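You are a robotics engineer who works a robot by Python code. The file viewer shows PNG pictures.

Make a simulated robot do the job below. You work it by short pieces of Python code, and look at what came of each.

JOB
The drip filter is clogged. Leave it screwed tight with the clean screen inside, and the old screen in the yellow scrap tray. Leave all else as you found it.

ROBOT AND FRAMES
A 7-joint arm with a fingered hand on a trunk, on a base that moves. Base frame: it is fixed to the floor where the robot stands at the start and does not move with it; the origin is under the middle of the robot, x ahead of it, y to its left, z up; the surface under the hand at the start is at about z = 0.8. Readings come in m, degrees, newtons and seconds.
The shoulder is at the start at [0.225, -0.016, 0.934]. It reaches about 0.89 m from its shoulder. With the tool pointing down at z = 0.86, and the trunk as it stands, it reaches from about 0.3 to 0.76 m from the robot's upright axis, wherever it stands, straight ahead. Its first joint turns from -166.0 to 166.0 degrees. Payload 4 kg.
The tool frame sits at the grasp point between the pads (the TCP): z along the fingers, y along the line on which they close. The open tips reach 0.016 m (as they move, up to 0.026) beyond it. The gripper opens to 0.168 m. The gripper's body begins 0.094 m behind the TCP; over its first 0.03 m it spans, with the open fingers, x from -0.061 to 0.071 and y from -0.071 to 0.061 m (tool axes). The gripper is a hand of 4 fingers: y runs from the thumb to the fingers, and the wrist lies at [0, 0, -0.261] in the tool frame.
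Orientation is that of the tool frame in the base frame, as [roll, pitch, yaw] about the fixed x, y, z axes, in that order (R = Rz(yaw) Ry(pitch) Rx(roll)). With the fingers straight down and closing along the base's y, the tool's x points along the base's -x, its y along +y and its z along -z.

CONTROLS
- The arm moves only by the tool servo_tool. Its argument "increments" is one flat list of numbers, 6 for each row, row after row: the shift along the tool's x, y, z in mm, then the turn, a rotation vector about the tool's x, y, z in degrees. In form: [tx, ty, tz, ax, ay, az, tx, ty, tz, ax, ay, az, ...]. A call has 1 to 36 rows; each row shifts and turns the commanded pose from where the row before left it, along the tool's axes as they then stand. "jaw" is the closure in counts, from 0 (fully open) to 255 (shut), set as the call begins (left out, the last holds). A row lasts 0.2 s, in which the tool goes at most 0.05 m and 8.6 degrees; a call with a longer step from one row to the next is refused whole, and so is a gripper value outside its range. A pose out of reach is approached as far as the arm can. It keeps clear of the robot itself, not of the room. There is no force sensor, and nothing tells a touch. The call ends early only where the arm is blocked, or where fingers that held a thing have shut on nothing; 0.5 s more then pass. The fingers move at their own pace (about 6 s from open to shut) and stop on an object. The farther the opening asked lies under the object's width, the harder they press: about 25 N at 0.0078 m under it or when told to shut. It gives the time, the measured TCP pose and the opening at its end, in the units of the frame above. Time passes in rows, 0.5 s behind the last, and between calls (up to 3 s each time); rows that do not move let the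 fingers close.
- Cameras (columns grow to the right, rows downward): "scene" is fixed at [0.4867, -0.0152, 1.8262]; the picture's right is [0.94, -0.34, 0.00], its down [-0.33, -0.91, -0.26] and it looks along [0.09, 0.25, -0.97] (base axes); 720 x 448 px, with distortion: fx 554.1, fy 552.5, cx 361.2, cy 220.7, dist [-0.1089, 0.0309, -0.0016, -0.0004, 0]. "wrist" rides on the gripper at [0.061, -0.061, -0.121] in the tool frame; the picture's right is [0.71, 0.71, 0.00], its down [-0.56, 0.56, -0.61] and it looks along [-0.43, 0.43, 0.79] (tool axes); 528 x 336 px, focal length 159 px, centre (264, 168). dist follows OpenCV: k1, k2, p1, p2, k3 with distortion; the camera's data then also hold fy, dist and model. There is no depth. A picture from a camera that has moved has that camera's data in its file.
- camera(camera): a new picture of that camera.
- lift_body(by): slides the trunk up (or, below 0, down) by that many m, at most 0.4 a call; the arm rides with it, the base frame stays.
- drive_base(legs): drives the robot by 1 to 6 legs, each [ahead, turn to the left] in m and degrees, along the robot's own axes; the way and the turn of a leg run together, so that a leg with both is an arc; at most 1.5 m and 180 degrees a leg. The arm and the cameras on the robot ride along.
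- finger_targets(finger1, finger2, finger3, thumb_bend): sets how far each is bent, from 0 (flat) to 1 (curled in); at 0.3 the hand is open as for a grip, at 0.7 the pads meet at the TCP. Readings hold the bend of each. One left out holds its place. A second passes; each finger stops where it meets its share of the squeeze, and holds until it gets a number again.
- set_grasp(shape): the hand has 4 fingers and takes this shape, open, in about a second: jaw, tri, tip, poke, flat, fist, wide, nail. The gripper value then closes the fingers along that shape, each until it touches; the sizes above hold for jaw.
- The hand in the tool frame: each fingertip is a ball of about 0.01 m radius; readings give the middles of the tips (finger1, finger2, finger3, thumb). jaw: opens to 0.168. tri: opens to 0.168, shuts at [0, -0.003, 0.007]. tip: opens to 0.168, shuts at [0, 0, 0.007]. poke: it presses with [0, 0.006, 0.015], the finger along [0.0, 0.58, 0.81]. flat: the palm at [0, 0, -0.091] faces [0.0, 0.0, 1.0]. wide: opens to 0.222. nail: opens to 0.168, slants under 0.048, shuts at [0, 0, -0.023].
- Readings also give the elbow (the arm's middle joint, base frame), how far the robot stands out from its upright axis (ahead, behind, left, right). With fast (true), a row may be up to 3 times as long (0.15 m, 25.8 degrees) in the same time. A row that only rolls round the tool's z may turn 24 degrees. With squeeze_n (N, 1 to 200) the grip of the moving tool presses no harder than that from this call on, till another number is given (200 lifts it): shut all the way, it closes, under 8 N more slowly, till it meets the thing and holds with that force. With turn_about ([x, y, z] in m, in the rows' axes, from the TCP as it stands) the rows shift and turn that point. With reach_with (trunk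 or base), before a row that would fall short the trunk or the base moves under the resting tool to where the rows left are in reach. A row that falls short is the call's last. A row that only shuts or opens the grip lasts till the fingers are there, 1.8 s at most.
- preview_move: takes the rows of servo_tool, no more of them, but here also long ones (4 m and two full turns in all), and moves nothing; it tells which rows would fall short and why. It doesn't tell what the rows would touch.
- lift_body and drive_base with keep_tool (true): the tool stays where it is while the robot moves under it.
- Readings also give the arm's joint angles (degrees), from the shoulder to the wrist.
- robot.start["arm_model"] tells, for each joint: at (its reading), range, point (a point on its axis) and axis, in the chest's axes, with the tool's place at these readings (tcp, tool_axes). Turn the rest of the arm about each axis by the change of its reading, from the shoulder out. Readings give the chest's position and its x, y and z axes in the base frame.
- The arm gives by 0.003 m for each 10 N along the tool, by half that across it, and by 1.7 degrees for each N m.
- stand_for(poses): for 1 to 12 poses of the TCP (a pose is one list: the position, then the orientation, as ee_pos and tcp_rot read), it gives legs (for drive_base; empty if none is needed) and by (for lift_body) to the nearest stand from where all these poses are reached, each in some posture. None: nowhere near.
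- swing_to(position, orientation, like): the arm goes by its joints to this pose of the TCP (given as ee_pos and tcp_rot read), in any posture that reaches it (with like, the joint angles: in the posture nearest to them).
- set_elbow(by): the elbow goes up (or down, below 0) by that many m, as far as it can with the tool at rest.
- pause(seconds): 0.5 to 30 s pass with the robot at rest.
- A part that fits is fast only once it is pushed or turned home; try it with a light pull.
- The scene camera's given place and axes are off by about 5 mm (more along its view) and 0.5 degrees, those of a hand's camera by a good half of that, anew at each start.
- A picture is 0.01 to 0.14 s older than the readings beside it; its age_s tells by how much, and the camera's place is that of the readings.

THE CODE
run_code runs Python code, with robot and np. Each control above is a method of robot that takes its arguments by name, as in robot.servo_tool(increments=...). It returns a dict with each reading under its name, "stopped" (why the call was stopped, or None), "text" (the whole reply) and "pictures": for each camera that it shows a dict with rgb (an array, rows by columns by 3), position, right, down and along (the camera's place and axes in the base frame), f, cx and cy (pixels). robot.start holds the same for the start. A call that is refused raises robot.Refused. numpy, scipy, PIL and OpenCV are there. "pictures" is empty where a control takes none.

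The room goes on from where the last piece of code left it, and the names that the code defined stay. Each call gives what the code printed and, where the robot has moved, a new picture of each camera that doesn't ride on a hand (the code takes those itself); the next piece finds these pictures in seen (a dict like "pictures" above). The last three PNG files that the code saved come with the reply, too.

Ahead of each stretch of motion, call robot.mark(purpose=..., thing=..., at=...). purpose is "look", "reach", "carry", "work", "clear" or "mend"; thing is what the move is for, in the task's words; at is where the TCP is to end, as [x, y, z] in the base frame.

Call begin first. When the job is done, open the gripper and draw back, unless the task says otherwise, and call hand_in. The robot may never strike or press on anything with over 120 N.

Request:
begin()

```text
The code runs in /workdir/runs/start0.
time_s: 0.0
ee_pos: [0.2831, 0.2347, 1.1045]
tcp_rot: [180.0, 0.0, -180.0]
grip_width: 0.1678
shape: jaw
bend: [0.3, 0.3, 0.3, 0.3]
fingertips: [[0.0934, -0.0004, 0.007], [0.0003, 0.0933, 0.0065], [-0.0927, 0.0003, 0.007], [0.0002, -0.0926, 0.0076]]
joint angles: [5.5, -82.5, -11.8, 91.5, 0.1, 100.4, -13.2]
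elbow: [0.2202, -0.0329, 1.2756]
trunk travel left (down, up): [-0.498, 0.092]
robot x, y, heading: [-0.0021, -0.0006, 0.0]
stands out: [0.388, 0.255, 0.339, 0.267]
chest position: [0.0009, -0.0002, 1.0135]
chest axes: [[1.0, 0.0, 0.0], [0.0, 1.0, -0.0001], [0.0, 0.0001, 1.0]]
at 0 s; pictures: scene
```

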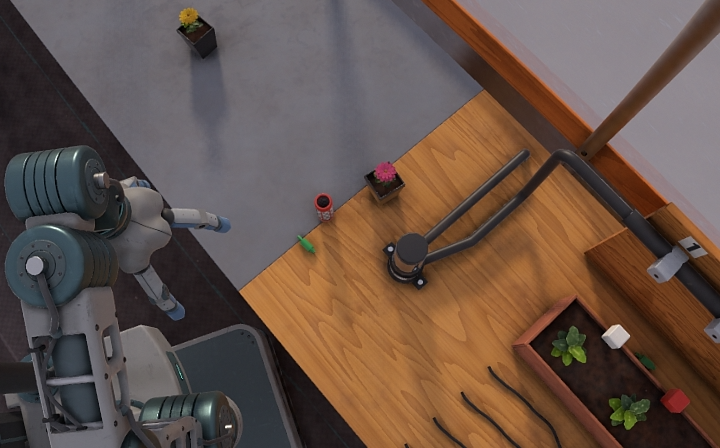

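```python
from PIL import Image
import cv2
print(robot.start.keys())
print(robot.start['arm_model'])
print(robot.start['text'])
s=robot.camera(camera='scene')['pictures']['scene']
w=robot.camera(camera='wrist')['pictures']['wrist']
print({k:v for k,v in s.items() if k!='rgb'})
print({k:v for k,v in w.items() if k!='rgb'})
Image.fromarray(s['rgb']).resize((1800,1120),Image.LANCZOS).save('s.png')
Image.fromarray(w['rgb']).resize((1584,1008),Image.LANCZOS).save('w.png')
```

```text
dict_keys(['stopped', 'text', 'time_s', 'ee_pos', 'tcp_rot', 'grip_width', 'shape', 'bend', 'fingertips', 'joint angles', 'elbow', 'trunk travel left (down, up)', 'robot x, y, heading', 'stands out', 'chest position', 'chest axes', 'pictures', 'arm_model'])
{'at': [5.54, -82.46, -11.85, 91.48, 0.11, 100.36, -13.2], 'range': [[-164.0, 164.0], [-135.0, 135.0], [-84.0, 118.0], [2.0, 147.0], [-84.0, 84.0], [-115.0, 115.0], [-172.0, 172.0]], 'point': [[0.06, -0.0001, -0.1597], [0.2252, -0.0161, -0.0797], [0.2252, -0.0161, 0.0001], [0.221, -0.0343, 0.2641], [0.2666, 0.162, 0.3376], [0.2834, 0.2338, 0.351], [0.2834, 0.2338, 0.281]], 'axis': [[0.0, 0.0001, -1.0], [0.0, 0.0001, -1.0], [-0.974, 0.2264, 0.0], [-0.974, 0.2264, 0.0], [0.0407, 0.1753, -0.9837], [-0.9736, 0.2282, 0.0003], [-0.0003, 0.0002, -1.0]], 'slides': [False, False, False, False, False, False, False], 'tcp': [0.2834, 0.2338, 0.0903], 'tool_axes': [[-1.0, -0.0001, 0.0003], [-0.0001, 1.0, 0.0002], [-0.0003, 0.0002, -1.0]]}
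time_s: 0.0
ee_pos: [0.2831, 0.2347, 1.1045]
tcp_rot: [180.0, 0.0, -180.0]
grip_width: 0.1678
shape: jaw
bend: [0.3, 0.3, 0.3, 0.3]
fingertips: [[0.0934, -0.0004, 0.007], [0.0003, 0.0933, 0.0065], [-0.0927, 0.0003, 0.007], [0.0002, -0.0926, 0.0076]]
joint angles: [5.5, -82.5, -11.8, 91.5, 0.1, 100.4, -13.2]
elbow: [0.2202, -0.0329, 1.2756]
trunk travel left (down, up): [-0.498, 0.092]
robot x, y, heading: [-0.0021, -0.0006, 0.0]
stands out: [0.388, 0.255, 0.339, 0.267]
chest position: [0.0009, -0.0002, 1.0135]
chest axes: [[1.0, 0.0, 0.0], [0.0, 1.0, -0.0001], [0.0, 0.0001, 1.0]]
{'position': array([ 0.4867, -0.0152,  1.8262]), 'right': array([ 0.9393, -0.343 ,  0.    ]), 'down': array([-0.331 , -0.9065, -0.2619]), 'along': array([ 0.0898,  0.246 , -0.9651]), 'f': 554.1, 'cx': 361.2, 'cy': 220.7, 'fy': 552.5, 'dist': array([-0.1089,  0.0309, -0.0016, -0.0004,  0.    ]), 'model': 'radial', 'age_s': 0.098}
{'position': array([0.2228, 0.1728, 1.223 ]), 'right': array([-0.7086,  0.7056,  0.0008]), 'down': array([0.5573, 0.5589, 0.614 ]), 'along': array([ 0.4328,  0.4356, -0.7892]), 'f': 159.2, 'cx': 264.0, 'cy': 168.0, 'age_s': 0.098}
at 0 s; pictures: s.png, w.png
```

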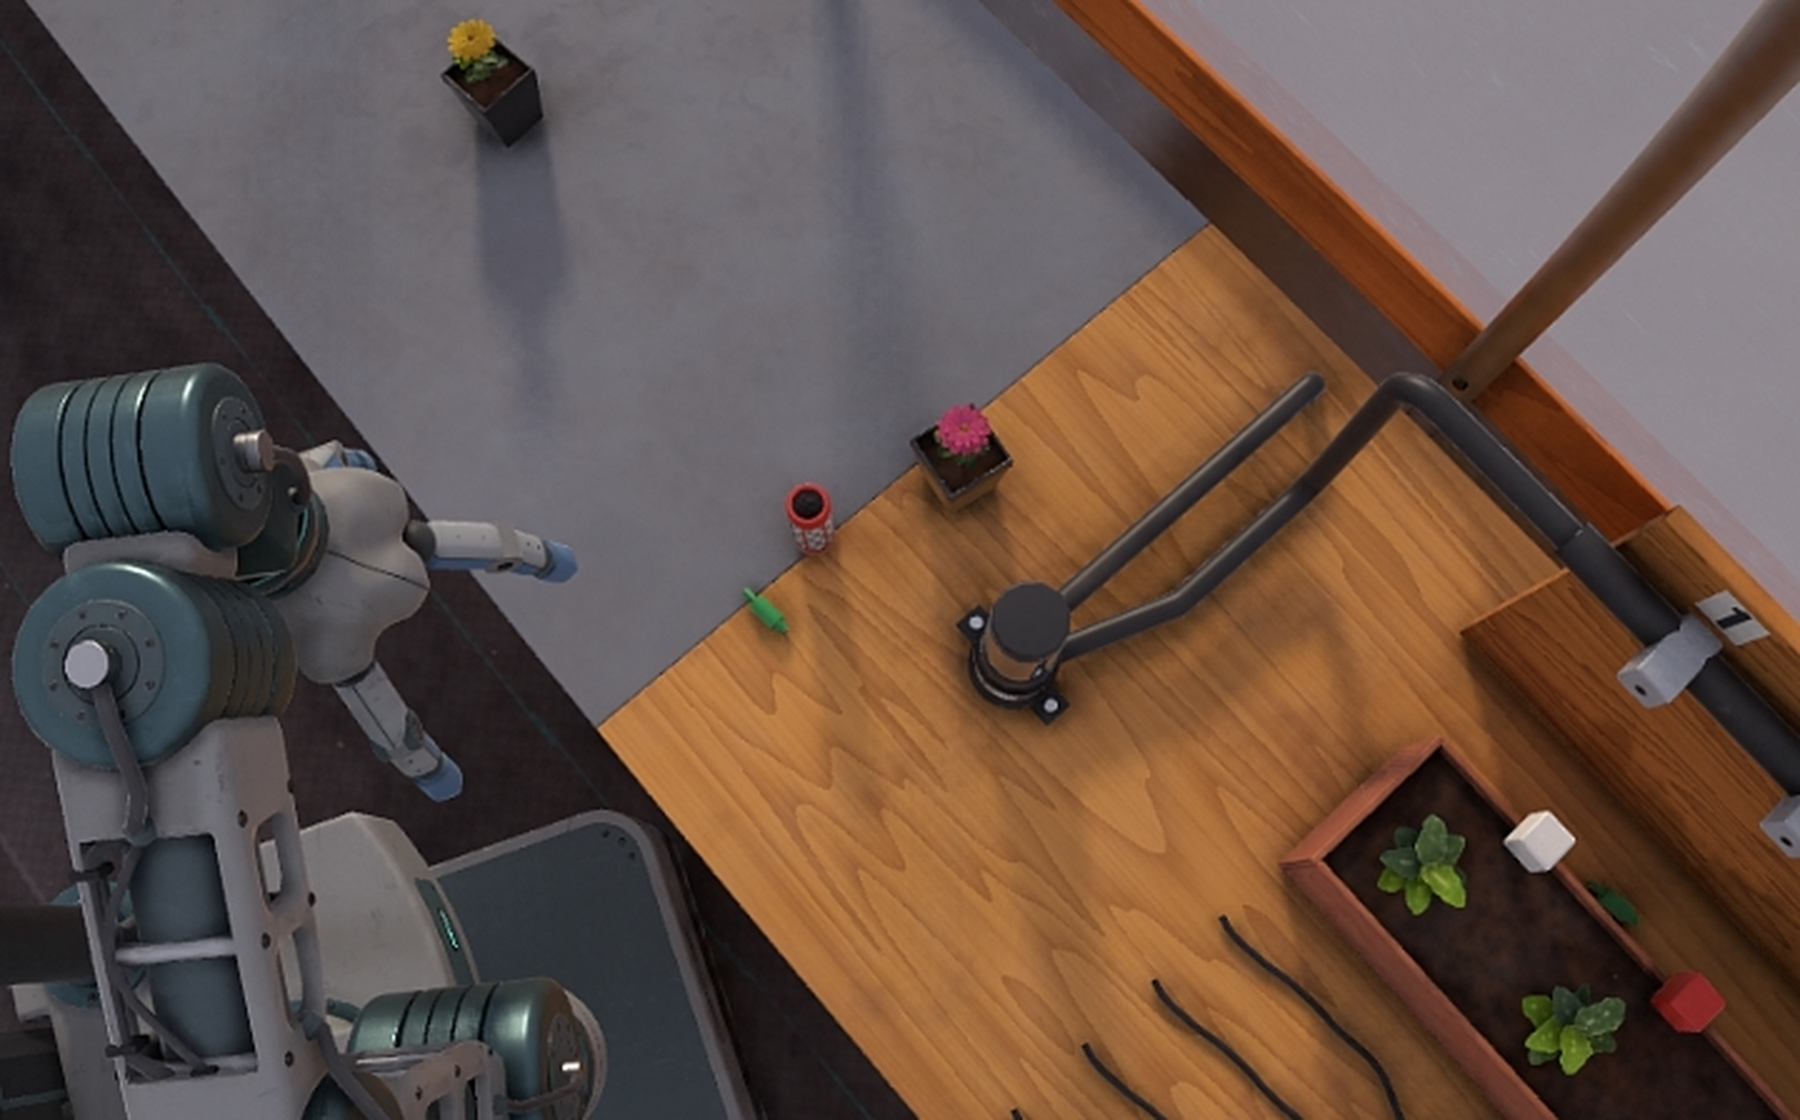

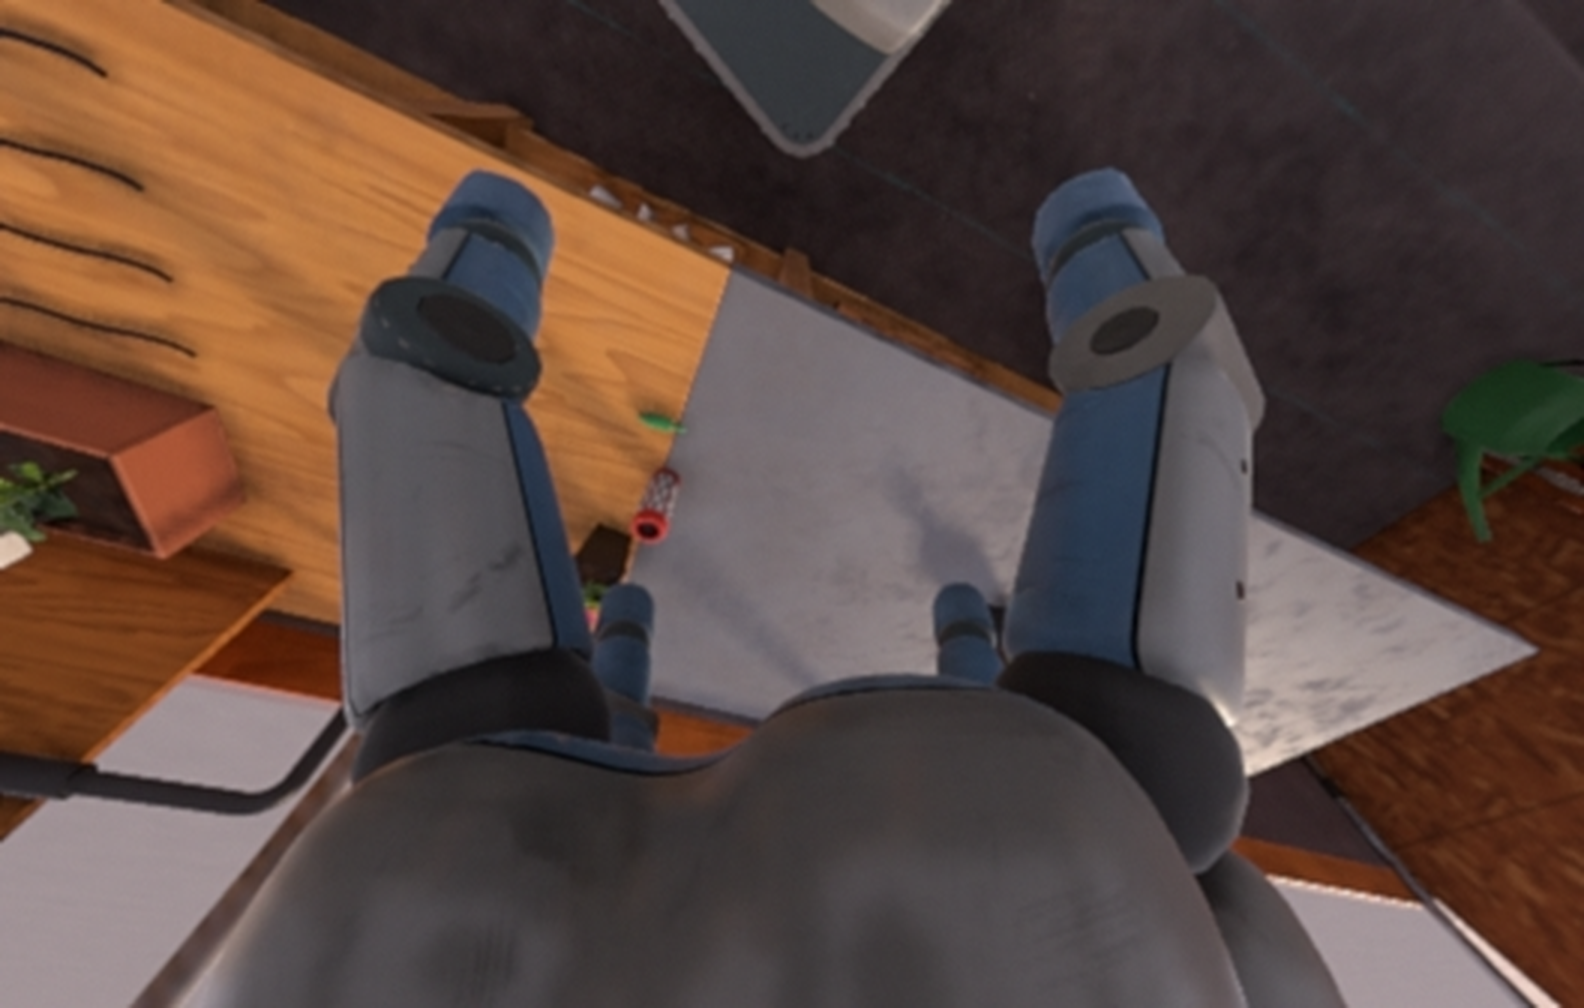

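```python
def ray(c,u,v):
    if 'dist' in c:
        K=np.array([[c['f'],0,c['cx']],[0,c.get('fy',c['f']),c['cy']],[0,0,1]])
        p=cv2.undistortPoints(np.array([[[u,v]]],float),K,np.array(c['dist']))[0,0]
    else:
        p=[(u-c['cx'])/c['f'],(v-c['cy'])/c['f']]
    d=p[0]*np.array(c['right'])+p[1]*np.array(c['down'])+np.array(c['along'])
    return np.array(c['position']),d/np.linalg.norm(d)
def onz(c,u,v,z):
    o,d=ray(c,u,v); return o+d*(z-o[2])/d[2]
def proj(c,P):
    P=np.array(P,float)-c['position']
    x=np.array([P@c['right'],P@c['down'],P@c['along']])
    if 'dist' in c:
        K=np.array([[c['f'],0,c['cx']],[0,c.get('fy',c['f']),c['cy']],[0,0,1]])
        return cv2.projectPoints(x[None],np.zeros(3),np.zeros(3),K,np.array(c['dist']))[0][0,0]
    return np.array([c['cx']+c['f']*x[0]/x[2],c['cy']+c['f']*x[1]/x[2]])
def tri(obs):
    A=np.zeros((3,3));b=np.zeros(3);rs=[]
    for c,u,v in obs:
        o,d=ray(c,u,v);M=np.eye(3)-np.outer(d,d);A+=M;b+=M@o;rs.append((o,M))
    p=np.linalg.solve(A,b)
    return p,[float(np.linalg.norm(M@(p-o))) for o,M in rs]
def crop(c,x0,y0,x1,y1,k,name,grid=10,gain=1.0,gamma=1.0):
    rgb=c['rgb'] if isinstance(c,dict) else c
    a=np.clip((rgb[y0:y1,x0:x1].astype(float)/255)**gamma*gain*255,0,255).astype(np.uint8)
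    im=cv2.resize(a,None,fx=k,fy=k,interpolation=cv2.INTER_CUBIC)
    if grid:
        for x in range((x0+grid-1)//grid*grid,x1,grid):
            X=int((x-x0+0.5)*k); cv2.line(im,(X,0),(X,8),(255,255,0),1); cv2.putText(im,str(x),(X-12,20),0,0.4,(255,255,0),1)
        for y in range((y0+grid-1)//grid*grid,y1,grid):
            Y=int((y-y0+0.5)*k); cv2.line(im,(0,Y),(8,Y),(255,255,0),1); cv2.putText(im,str(y),(10,Y+4),0,0.4,(255,255,0),1)
        for x in range((x0+grid-1)//grid*grid,x1,grid):
            for y in range((y0+grid-1)//grid*grid,y1,grid):
                cv2.circle(im,(int((x-x0+0.5)*k),int((y-y0+0.5)*k)),1,(0,255,255),-1)
    Image.fromarray(im).save(name); return im
def avg(cam,n=8):
    ps=[robot.camera(camera=cam)['pictures'][cam] for _ in range(n)]
    c=dict(ps[-1]); c['rgb']=np.mean([p['rgb'].astype(float) for p in ps],0).round().astype(np.uint8); return c
s0=avg('scene',4); w0=avg('wrist',4)
crop(s0,370,215,460,300,11,'a.png',gamma=0.7)
crop(s0,285,180,355,265,11,'b.png',gamma=0.8)
crop(w0,170,40,300,210,6,'c.png',gamma=0.8)
print(tri([(s0,323,200.5),(w0,216.6,175)]))
print(tri([(s0,306,244),(w0,219.5,140.5)]))
print(tri([(s0,239,290),(w0,243.5,89)]))
```

```text
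(array([0.52346096, 0.28501661, 0.87988719]), [0.0003124580674485205, 0.0003124580674485289])
(array([0.46823071, 0.23712981, 0.81149477]), [0.0008443953343263559, 0.0008443953343264193])
(array([0.32025077, 0.19951456, 0.79260418]), [0.00021309526238487279, 0.00021309526238483918])
at 0 s; pictures: a.png, b.png, c.png
```

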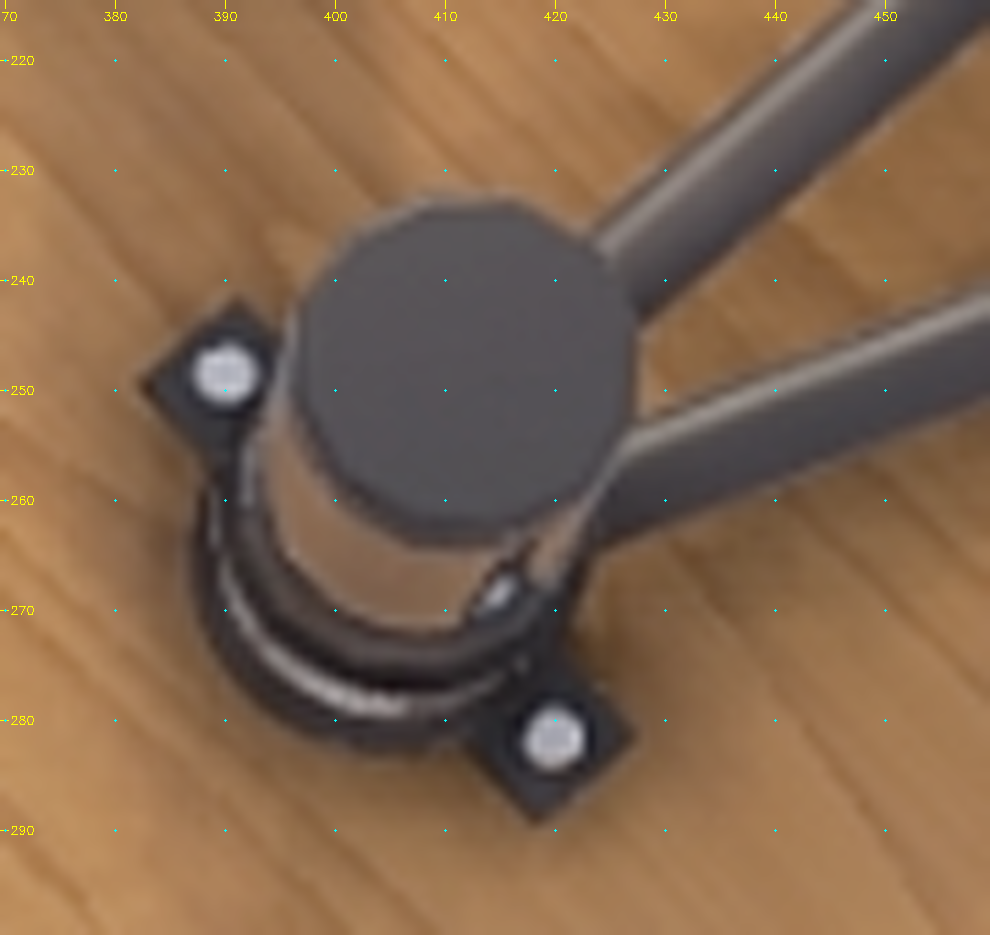

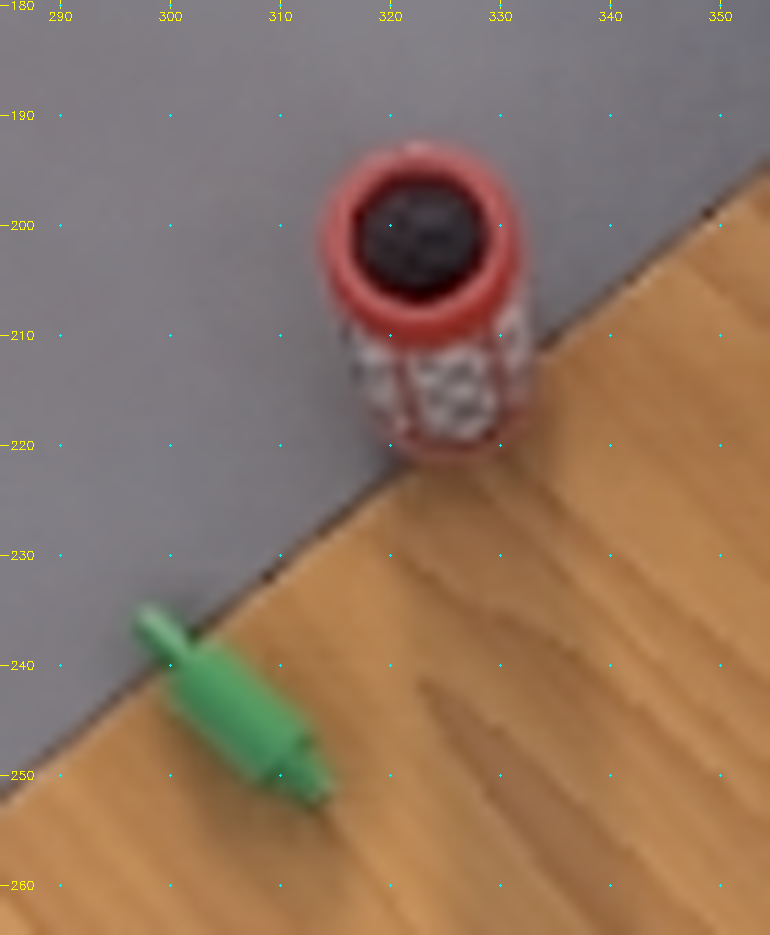

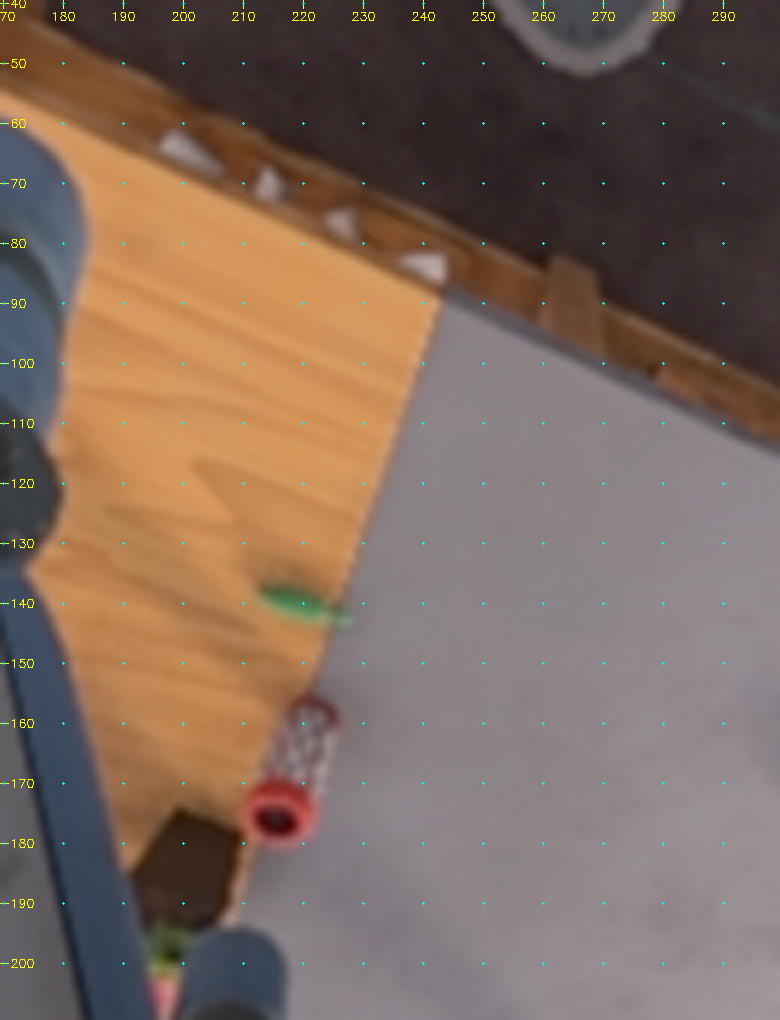

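```python
def projN(c,P):
    P=np.array(P,float)-c['position']
    x=np.stack([P@c['right'],P@c['down'],P@c['along']],-1)
    a=x[...,0]/x[...,2]; b=x[...,1]/x[...,2]
    bad=x[...,2]<=0.005
    if 'dist' in c:
        k1,k2,p1,p2,k3=c['dist']; r2=a*a+b*b; bad|=r2>1.2
        q=1+k1*r2+k2*r2*r2
        a,b=a*q+2*p1*a*b+p2*(r2+2*a*a), b*q+p1*(r2+2*b*b)+2*p2*a*b
    u=c['cx']+c['f']*a; v=c['cy']+c.get('fy',c['f'])*b
    u=np.where(bad,-1e4,u); v=np.where(bad,-1e4,v)
    return np.stack([u,v],-1)
def ortho(c,z,xr,yr,res,name=None,grid=0.1,gamma=1.0):
    xs=np.arange(xr[1],xr[0],-res); ys=np.arange(yr[1],yr[0],-res)
    X,Y=np.meshgrid(xs,ys,indexing='ij')
    uv=projN(c,np.stack([X,Y,np.full_like(X,z)],-1)).astype(np.float32)
    im=cv2.remap(c['rgb'],uv[...,0],uv[...,1],cv2.INTER_CUBIC)
    im=(255*(im/255.)**gamma).astype(np.uint8)
    if grid:
        for x in np.arange(np.ceil(xr[0]/grid)*grid,xr[1],grid):
            r=int(round((xr[1]-x)/res)); cv2.putText(im,'%.2f'%x,(2,r+4),0,0.4,(255,255,0),1)
            for y in np.arange(np.ceil(yr[0]/grid)*grid,yr[1],grid):
                cv2.circle(im,(int(round((yr[1]-y)/res)),r),1,(0,255,255),-1)
        for y in np.arange(np.ceil(yr[0]/grid)*grid,yr[1],grid):
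            cv2.putText(im,'%.2f'%y,(int(round((yr[1]-y)/res))-15,12),0,0.4,(255,255,0),1)
    if name: Image.fromarray(im).save(name)
    return im
ortho(s0,0.8,(-0.3,1.5),(-1.2,1.6),0.002,'a.png');ortho(w0,0.8,(-0.3,1.5),(-1.2,1.6),0.002,'b.png')
for z in (0.80,0.81): print(onz(s0,390,248.5,z),onz(s0,419.7,281.7,z),onz(s0,404.9,265.1,z))
for z in (0.9,0.92,0.94,0.96): print(onz(s0,411.8,247.5,z))
print(onz(s0,325.3,213.5,0.8))
```

```text
[0.61466467 0.17624032 0.8       ] [0.64423271 0.09758496 0.8       ] [0.62963154 0.13663    0.8       ]
[0.6134177  0.17437479 0.81      ] [0.64269761 0.09648591 0.81      ] [0.62823872 0.13515046 0.81      ]
[0.63788881 0.14637771 0.9       ]
[0.6346241  0.14288867 0.92      ]
[0.63135938 0.13939962 0.94      ]
[0.62809467 0.13591058 0.96      ]
[0.52216364 0.2836281  0.8       ]
at 0 s; pictures: a.png, b.png
```

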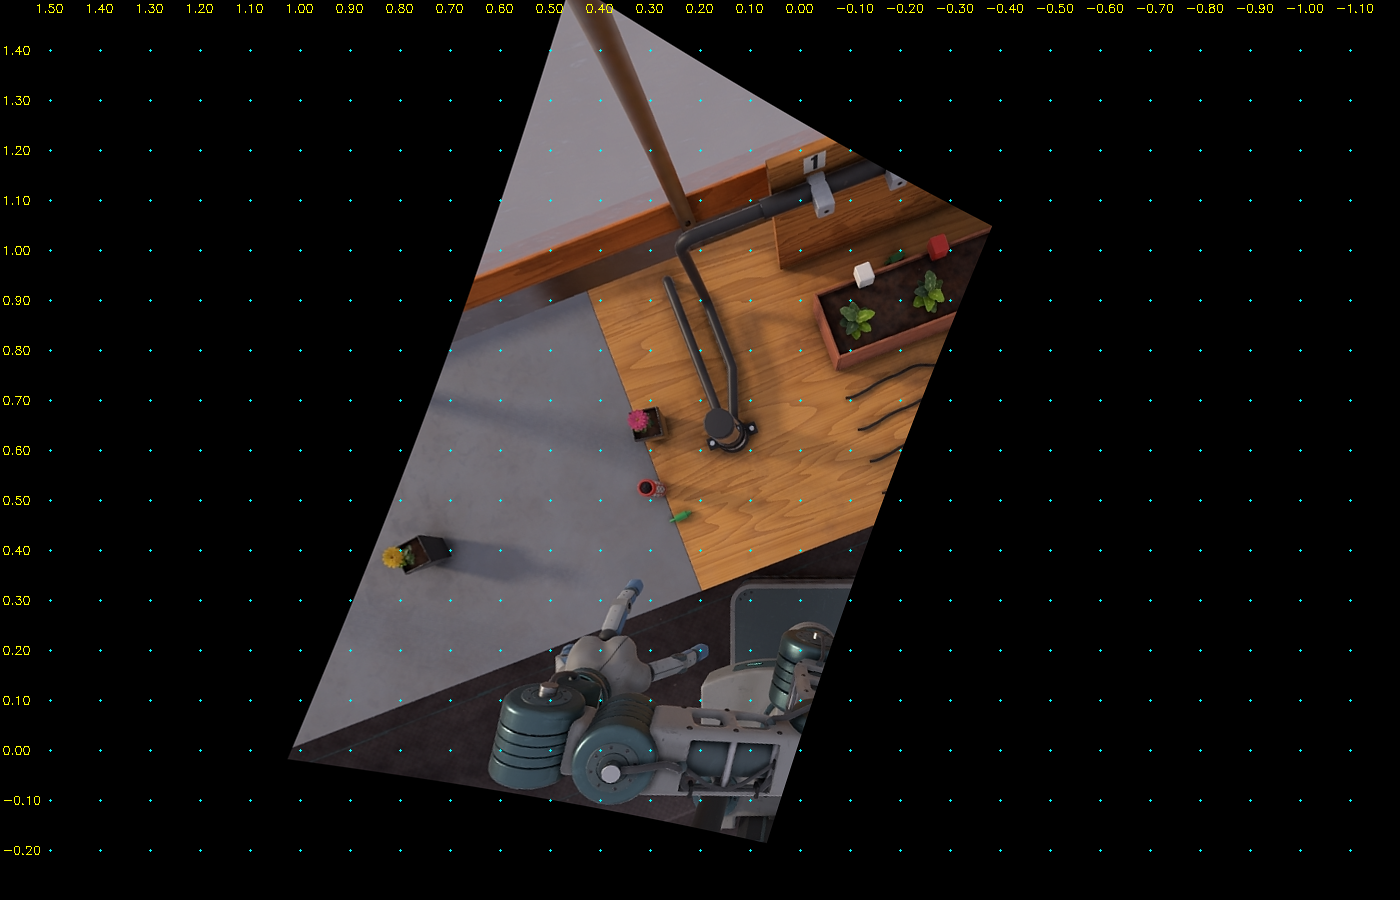

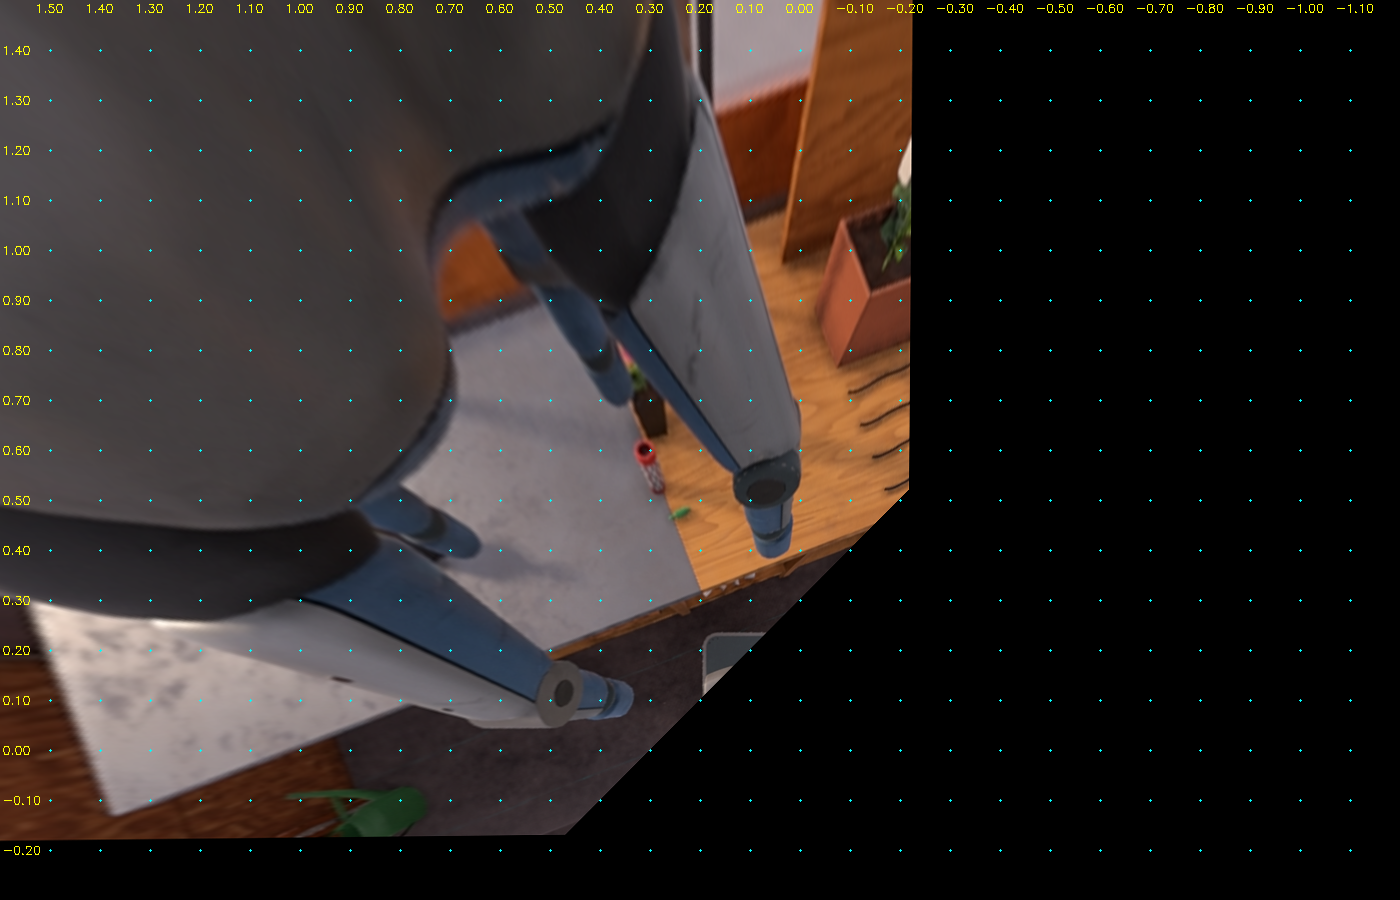

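```python
from scipy.spatial.transform import Rotation as Ro, Slerp
def Rof(r): return Ro.from_euler('xyz',r['tcp_rot'],degrees=True)
R0=Ro.from_euler('xyz',[180,0,180],degrees=True)
def Rd(psi): return Ro.from_euler('z',psi,degrees=True)*R0   # psi: turn about base z from the start orientation
def psi_of(r):
    m=(Rof(r)*R0.inv()).as_matrix(); return np.degrees(np.arctan2(m[1,0],m[0,0]))
def rows_from(poses):
    out=[]
    for (p0,r0),(p1,r1) in zip(poses[:-1],poses[1:]):
        out+=list(r0.inv().apply(np.array(p1)-np.array(p0))*1000)+list((r0.inv()*r1).as_rotvec(degrees=True))
    return [float(round(x,4)) for x in out]
def ease(n,a=0.25):
    t=(np.arange(n)+0.5)/n; v=np.minimum(1,np.minimum(t,1-t)/a); v=np.sin(v*np.pi/2)
    return np.concatenate([[0],np.cumsum(v)/v.sum()])
cmd={'p':np.array(robot.start['ee_pos'],float),'psi':0.0}
last=robot.start
def show(r):
    print({k:r[k] for k in ('time_s','stopped','ee_pos','tcp_rot','grip_width','bend','joint angles','trunk travel left (down, up)','robot x, y, heading')}, 'psi %.1f'%psi_of(r))
    print('  tips',r['fingertips'])
def line(p,psi,n,a=0.25):
    S=ease(n,a); p=np.array(p,float)
    return [(cmd['p']+(p-cmd['p'])*t, Rd(cmd['psi']+(psi-cmd['psi'])*t)) for t in S]
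def go(p=None,psi=None,n=10,a=0.25,**kw):
    global last
    p=cmd['p'].copy() if p is None else np.array(p,float); psi=cmd['psi'] if psi is None else psi
    r=robot.servo_tool(increments=rows_from(line(p,psi,n,a)),**kw)
    cmd['p']=p; cmd['psi']=psi; last=r; show(r); return r
r=robot.preview_move(increments=rows_from(line([0.629,0.136,1.03],-220,36)))
print(r['text'])
```

```text
every row is in reach
fingertips at the last pose, as now bent (base frame): [[0.701, 0.076, 1.023], [0.57, 0.064, 1.023], [0.558, 0.195, 1.023], [0.689, 0.207, 1.023]]
at 0 s; pictures: scene
```

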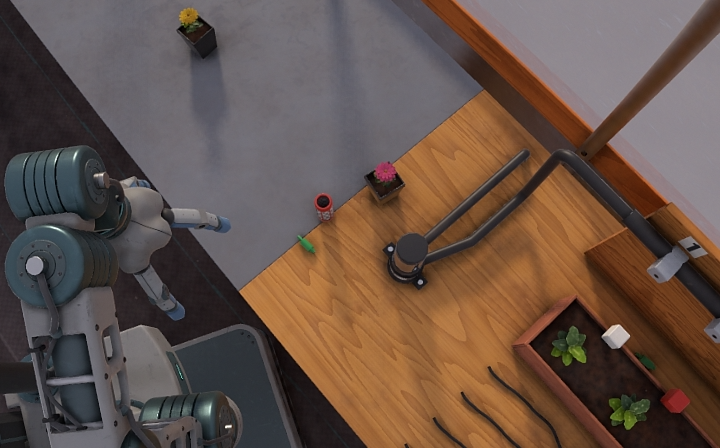

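```python
robot.mark(purpose='reach',thing='drip filter bowl',at=[0.629,0.136,0.93])
go([0.44,0.19,1.09],-68,11)
w1=avg('wrist',3)
Image.fromarray(w1['rgb']).resize((1584,1008),Image.LANCZOS).save('w.png')
ortho(w1,0.8,(-0.3,1.5),(-1.4,1.6),0.002,'b.png');
```

```text
{'time_s': 2.6, 'stopped': None, 'ee_pos': [0.4418, 0.1896, 1.0893], 'tcp_rot': [-180.0, 0.2, 112.0], 'grip_width': 0.1678, 'bend': [0.3, 0.3, 0.3, 0.3], 'joint angles': [12.1, -57.5, -0.4, 82.8, -0.8, 97.7, 24.3], 'trunk travel left (down, up)': [-0.498, 0.092], 'robot x, y, heading': [-0.0021, -0.0006, 0.0]} psi -68.0
  tips [[0.0934, -0.0004, 0.007], [0.0003, 0.0933, 0.0065], [-0.0927, 0.0003, 0.007], [0.0002, -0.0926, 0.0076]]
at 3 s; pictures: scene, w.png, b.png
```

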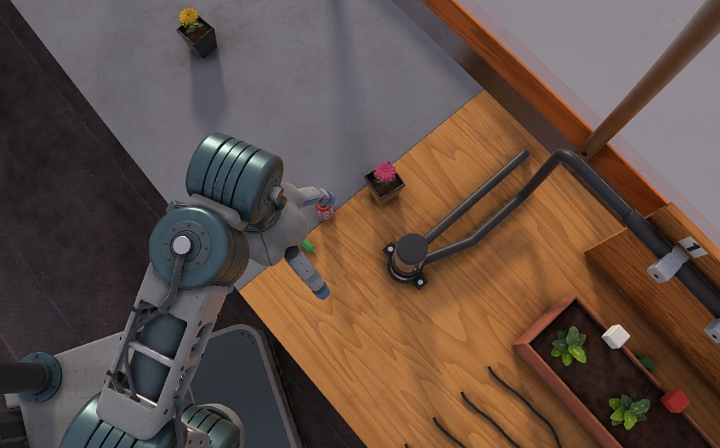

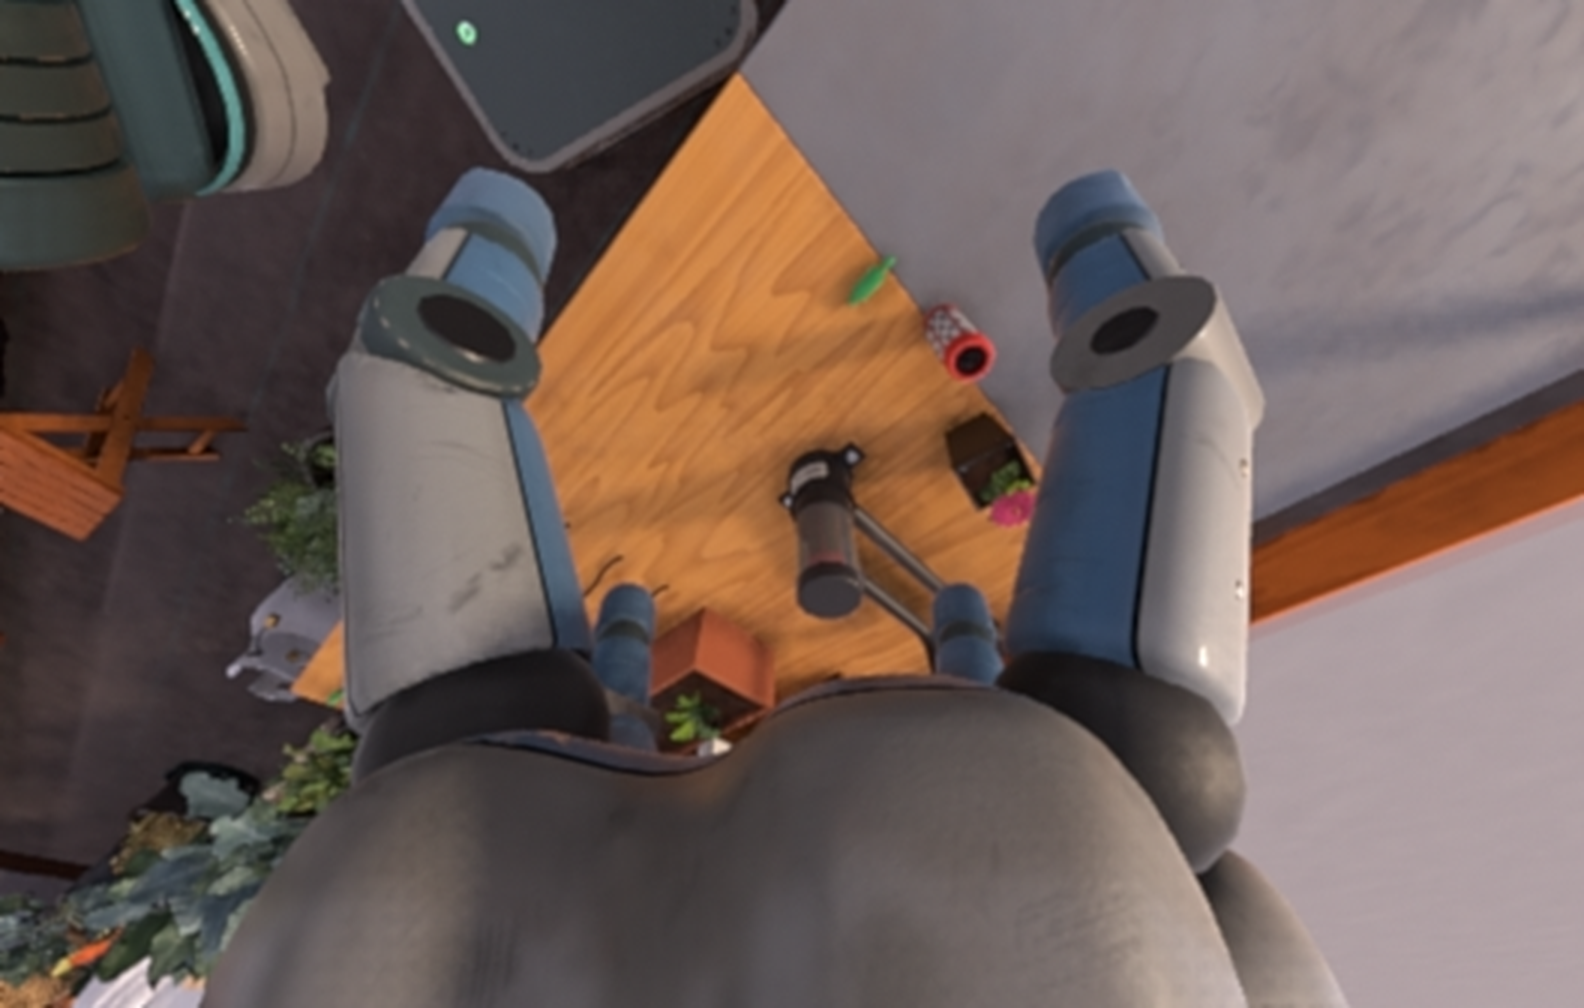

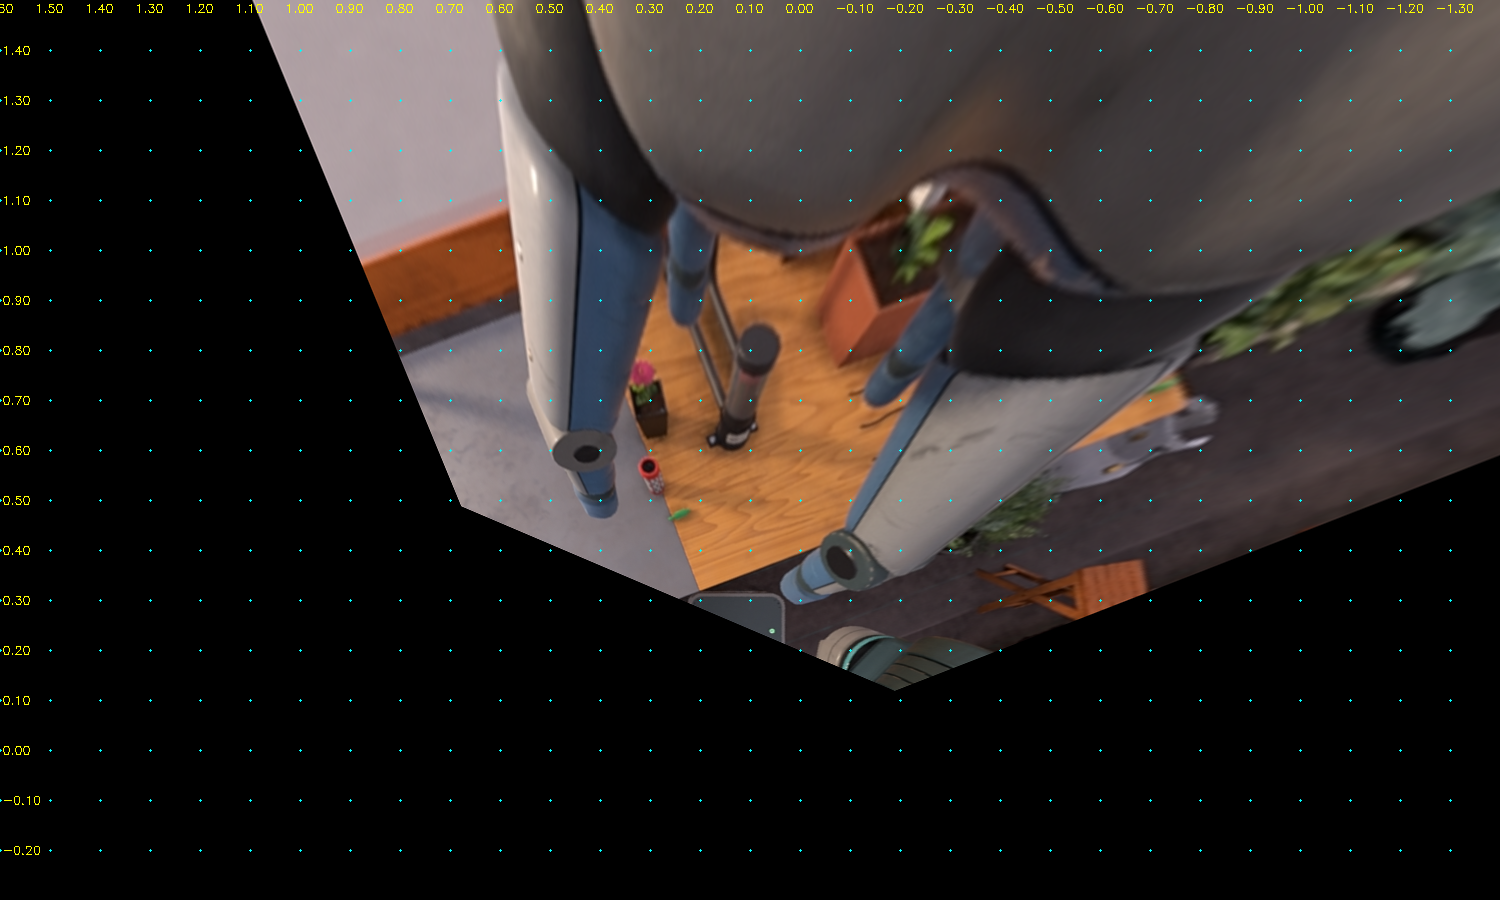

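```python
crop(w1,250,140,305,215,13,'a.png',gamma=0.7)
crop(w1,295,90,345,135,16,'b.png',gamma=0.8)
```

```text
at 3 s; pictures: a.png, b.png
```

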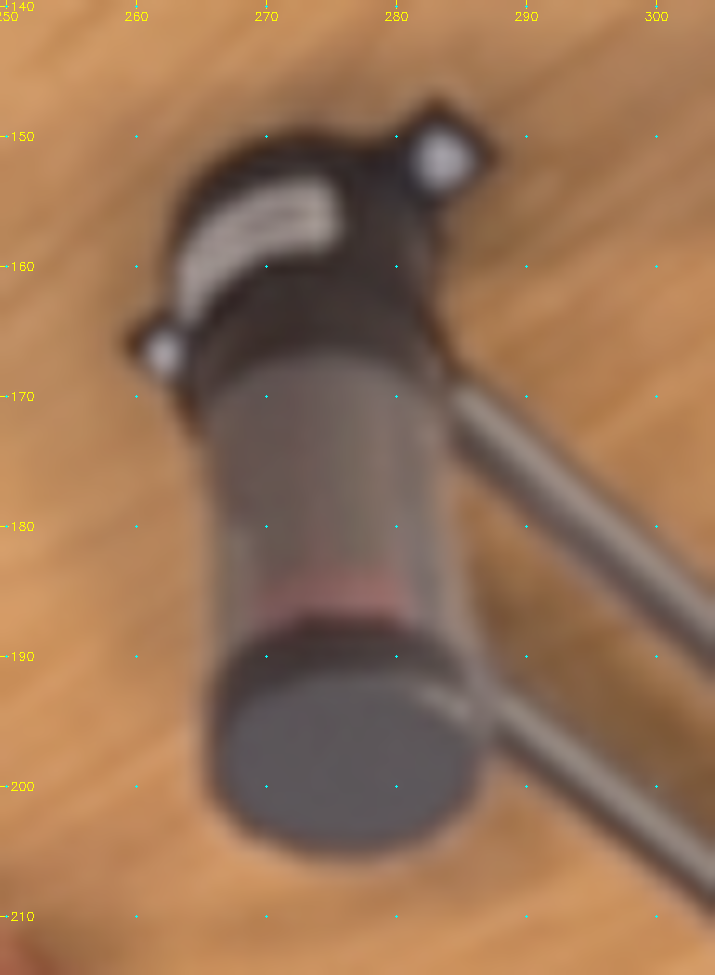

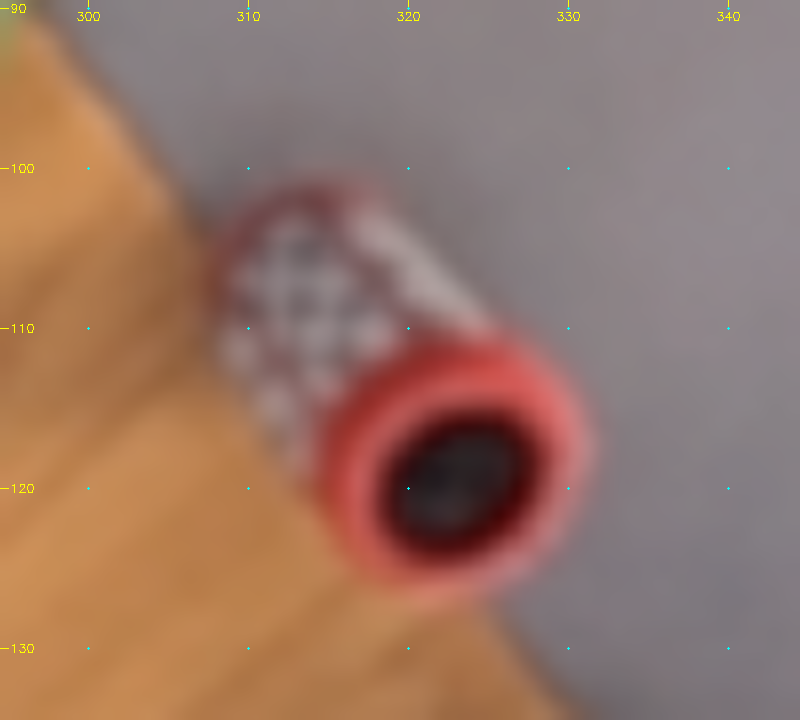

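```python
print('top',tri([(s0,411.8,247.3),(w1,276,198.3)]))
b1=tri([(s0,390,248.5),(w1,283.5,151.8)]);b2=tri([(s0,419.7,281.7),(w1,262.2,166.6)])
print(b1,b2,(b1[0]+b2[0])/2)
print('scr',tri([(s0,322.7,201),(w0,215.5,175.6),(w1,323.3,119.7)]))
print('scr ww',tri([(w0,215.5,175.6),(w1,323.3,119.7)]))
go([0.585,0.149,1.055],-172,16)
w2=avg('wrist',3)
Image.fromarray(w2['rgb']).resize((1584,1008),Image.LANCZOS).save('w.png')
ortho(w2,0.8,(-0.3,1.5),(-1.4,1.6),0.002,'b.png');
```

```text
top (array([0.62845539, 0.13706794, 0.96396475]), [0.0017353695998485745, 0.0017353695998485268])
(array([0.61418969, 0.17567072, 0.80997593]), [0.0014666780576964805, 0.001466678057696652]) (array([0.64296529, 0.09660652, 0.80740727]), [0.00020638143108726075, 0.00020638143108733578]) [0.62857749 0.13613862 0.8086916 ]
scr (array([0.52336053, 0.28406321, 0.88542928]), [0.0019624065241448403, 0.0013780676422979713, 0.0032879875879995844])
scr ww (array([0.52992123, 0.28719905, 0.87671155]), [0.0018007079307630451, 0.0018007079307631089])
{'time_s': 6.3, 'stopped': None, 'ee_pos': [0.5855, 0.1497, 1.0547], 'tcp_rot': [179.7, -0.1, 7.9], 'grip_width': 0.1678, 'bend': [0.3, 0.3, 0.3, 0.3], 'joint angles': [4.7, -28.6, 17.4, 67.4, -2.9, 95.2, 108.9], 'trunk travel left (down, up)': [-0.498, 0.092], 'robot x, y, heading': [-0.0021, -0.0006, 0.0]} psi -172.1
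  tips [[0.0934, -0.0004, 0.007], [0.0003, 0.0933, 0.0065], [-0.0927, 0.0003, 0.007], [0.0002, -0.0926, 0.0076]]
at 6 s; pictures: scene, w.png, b.png
```

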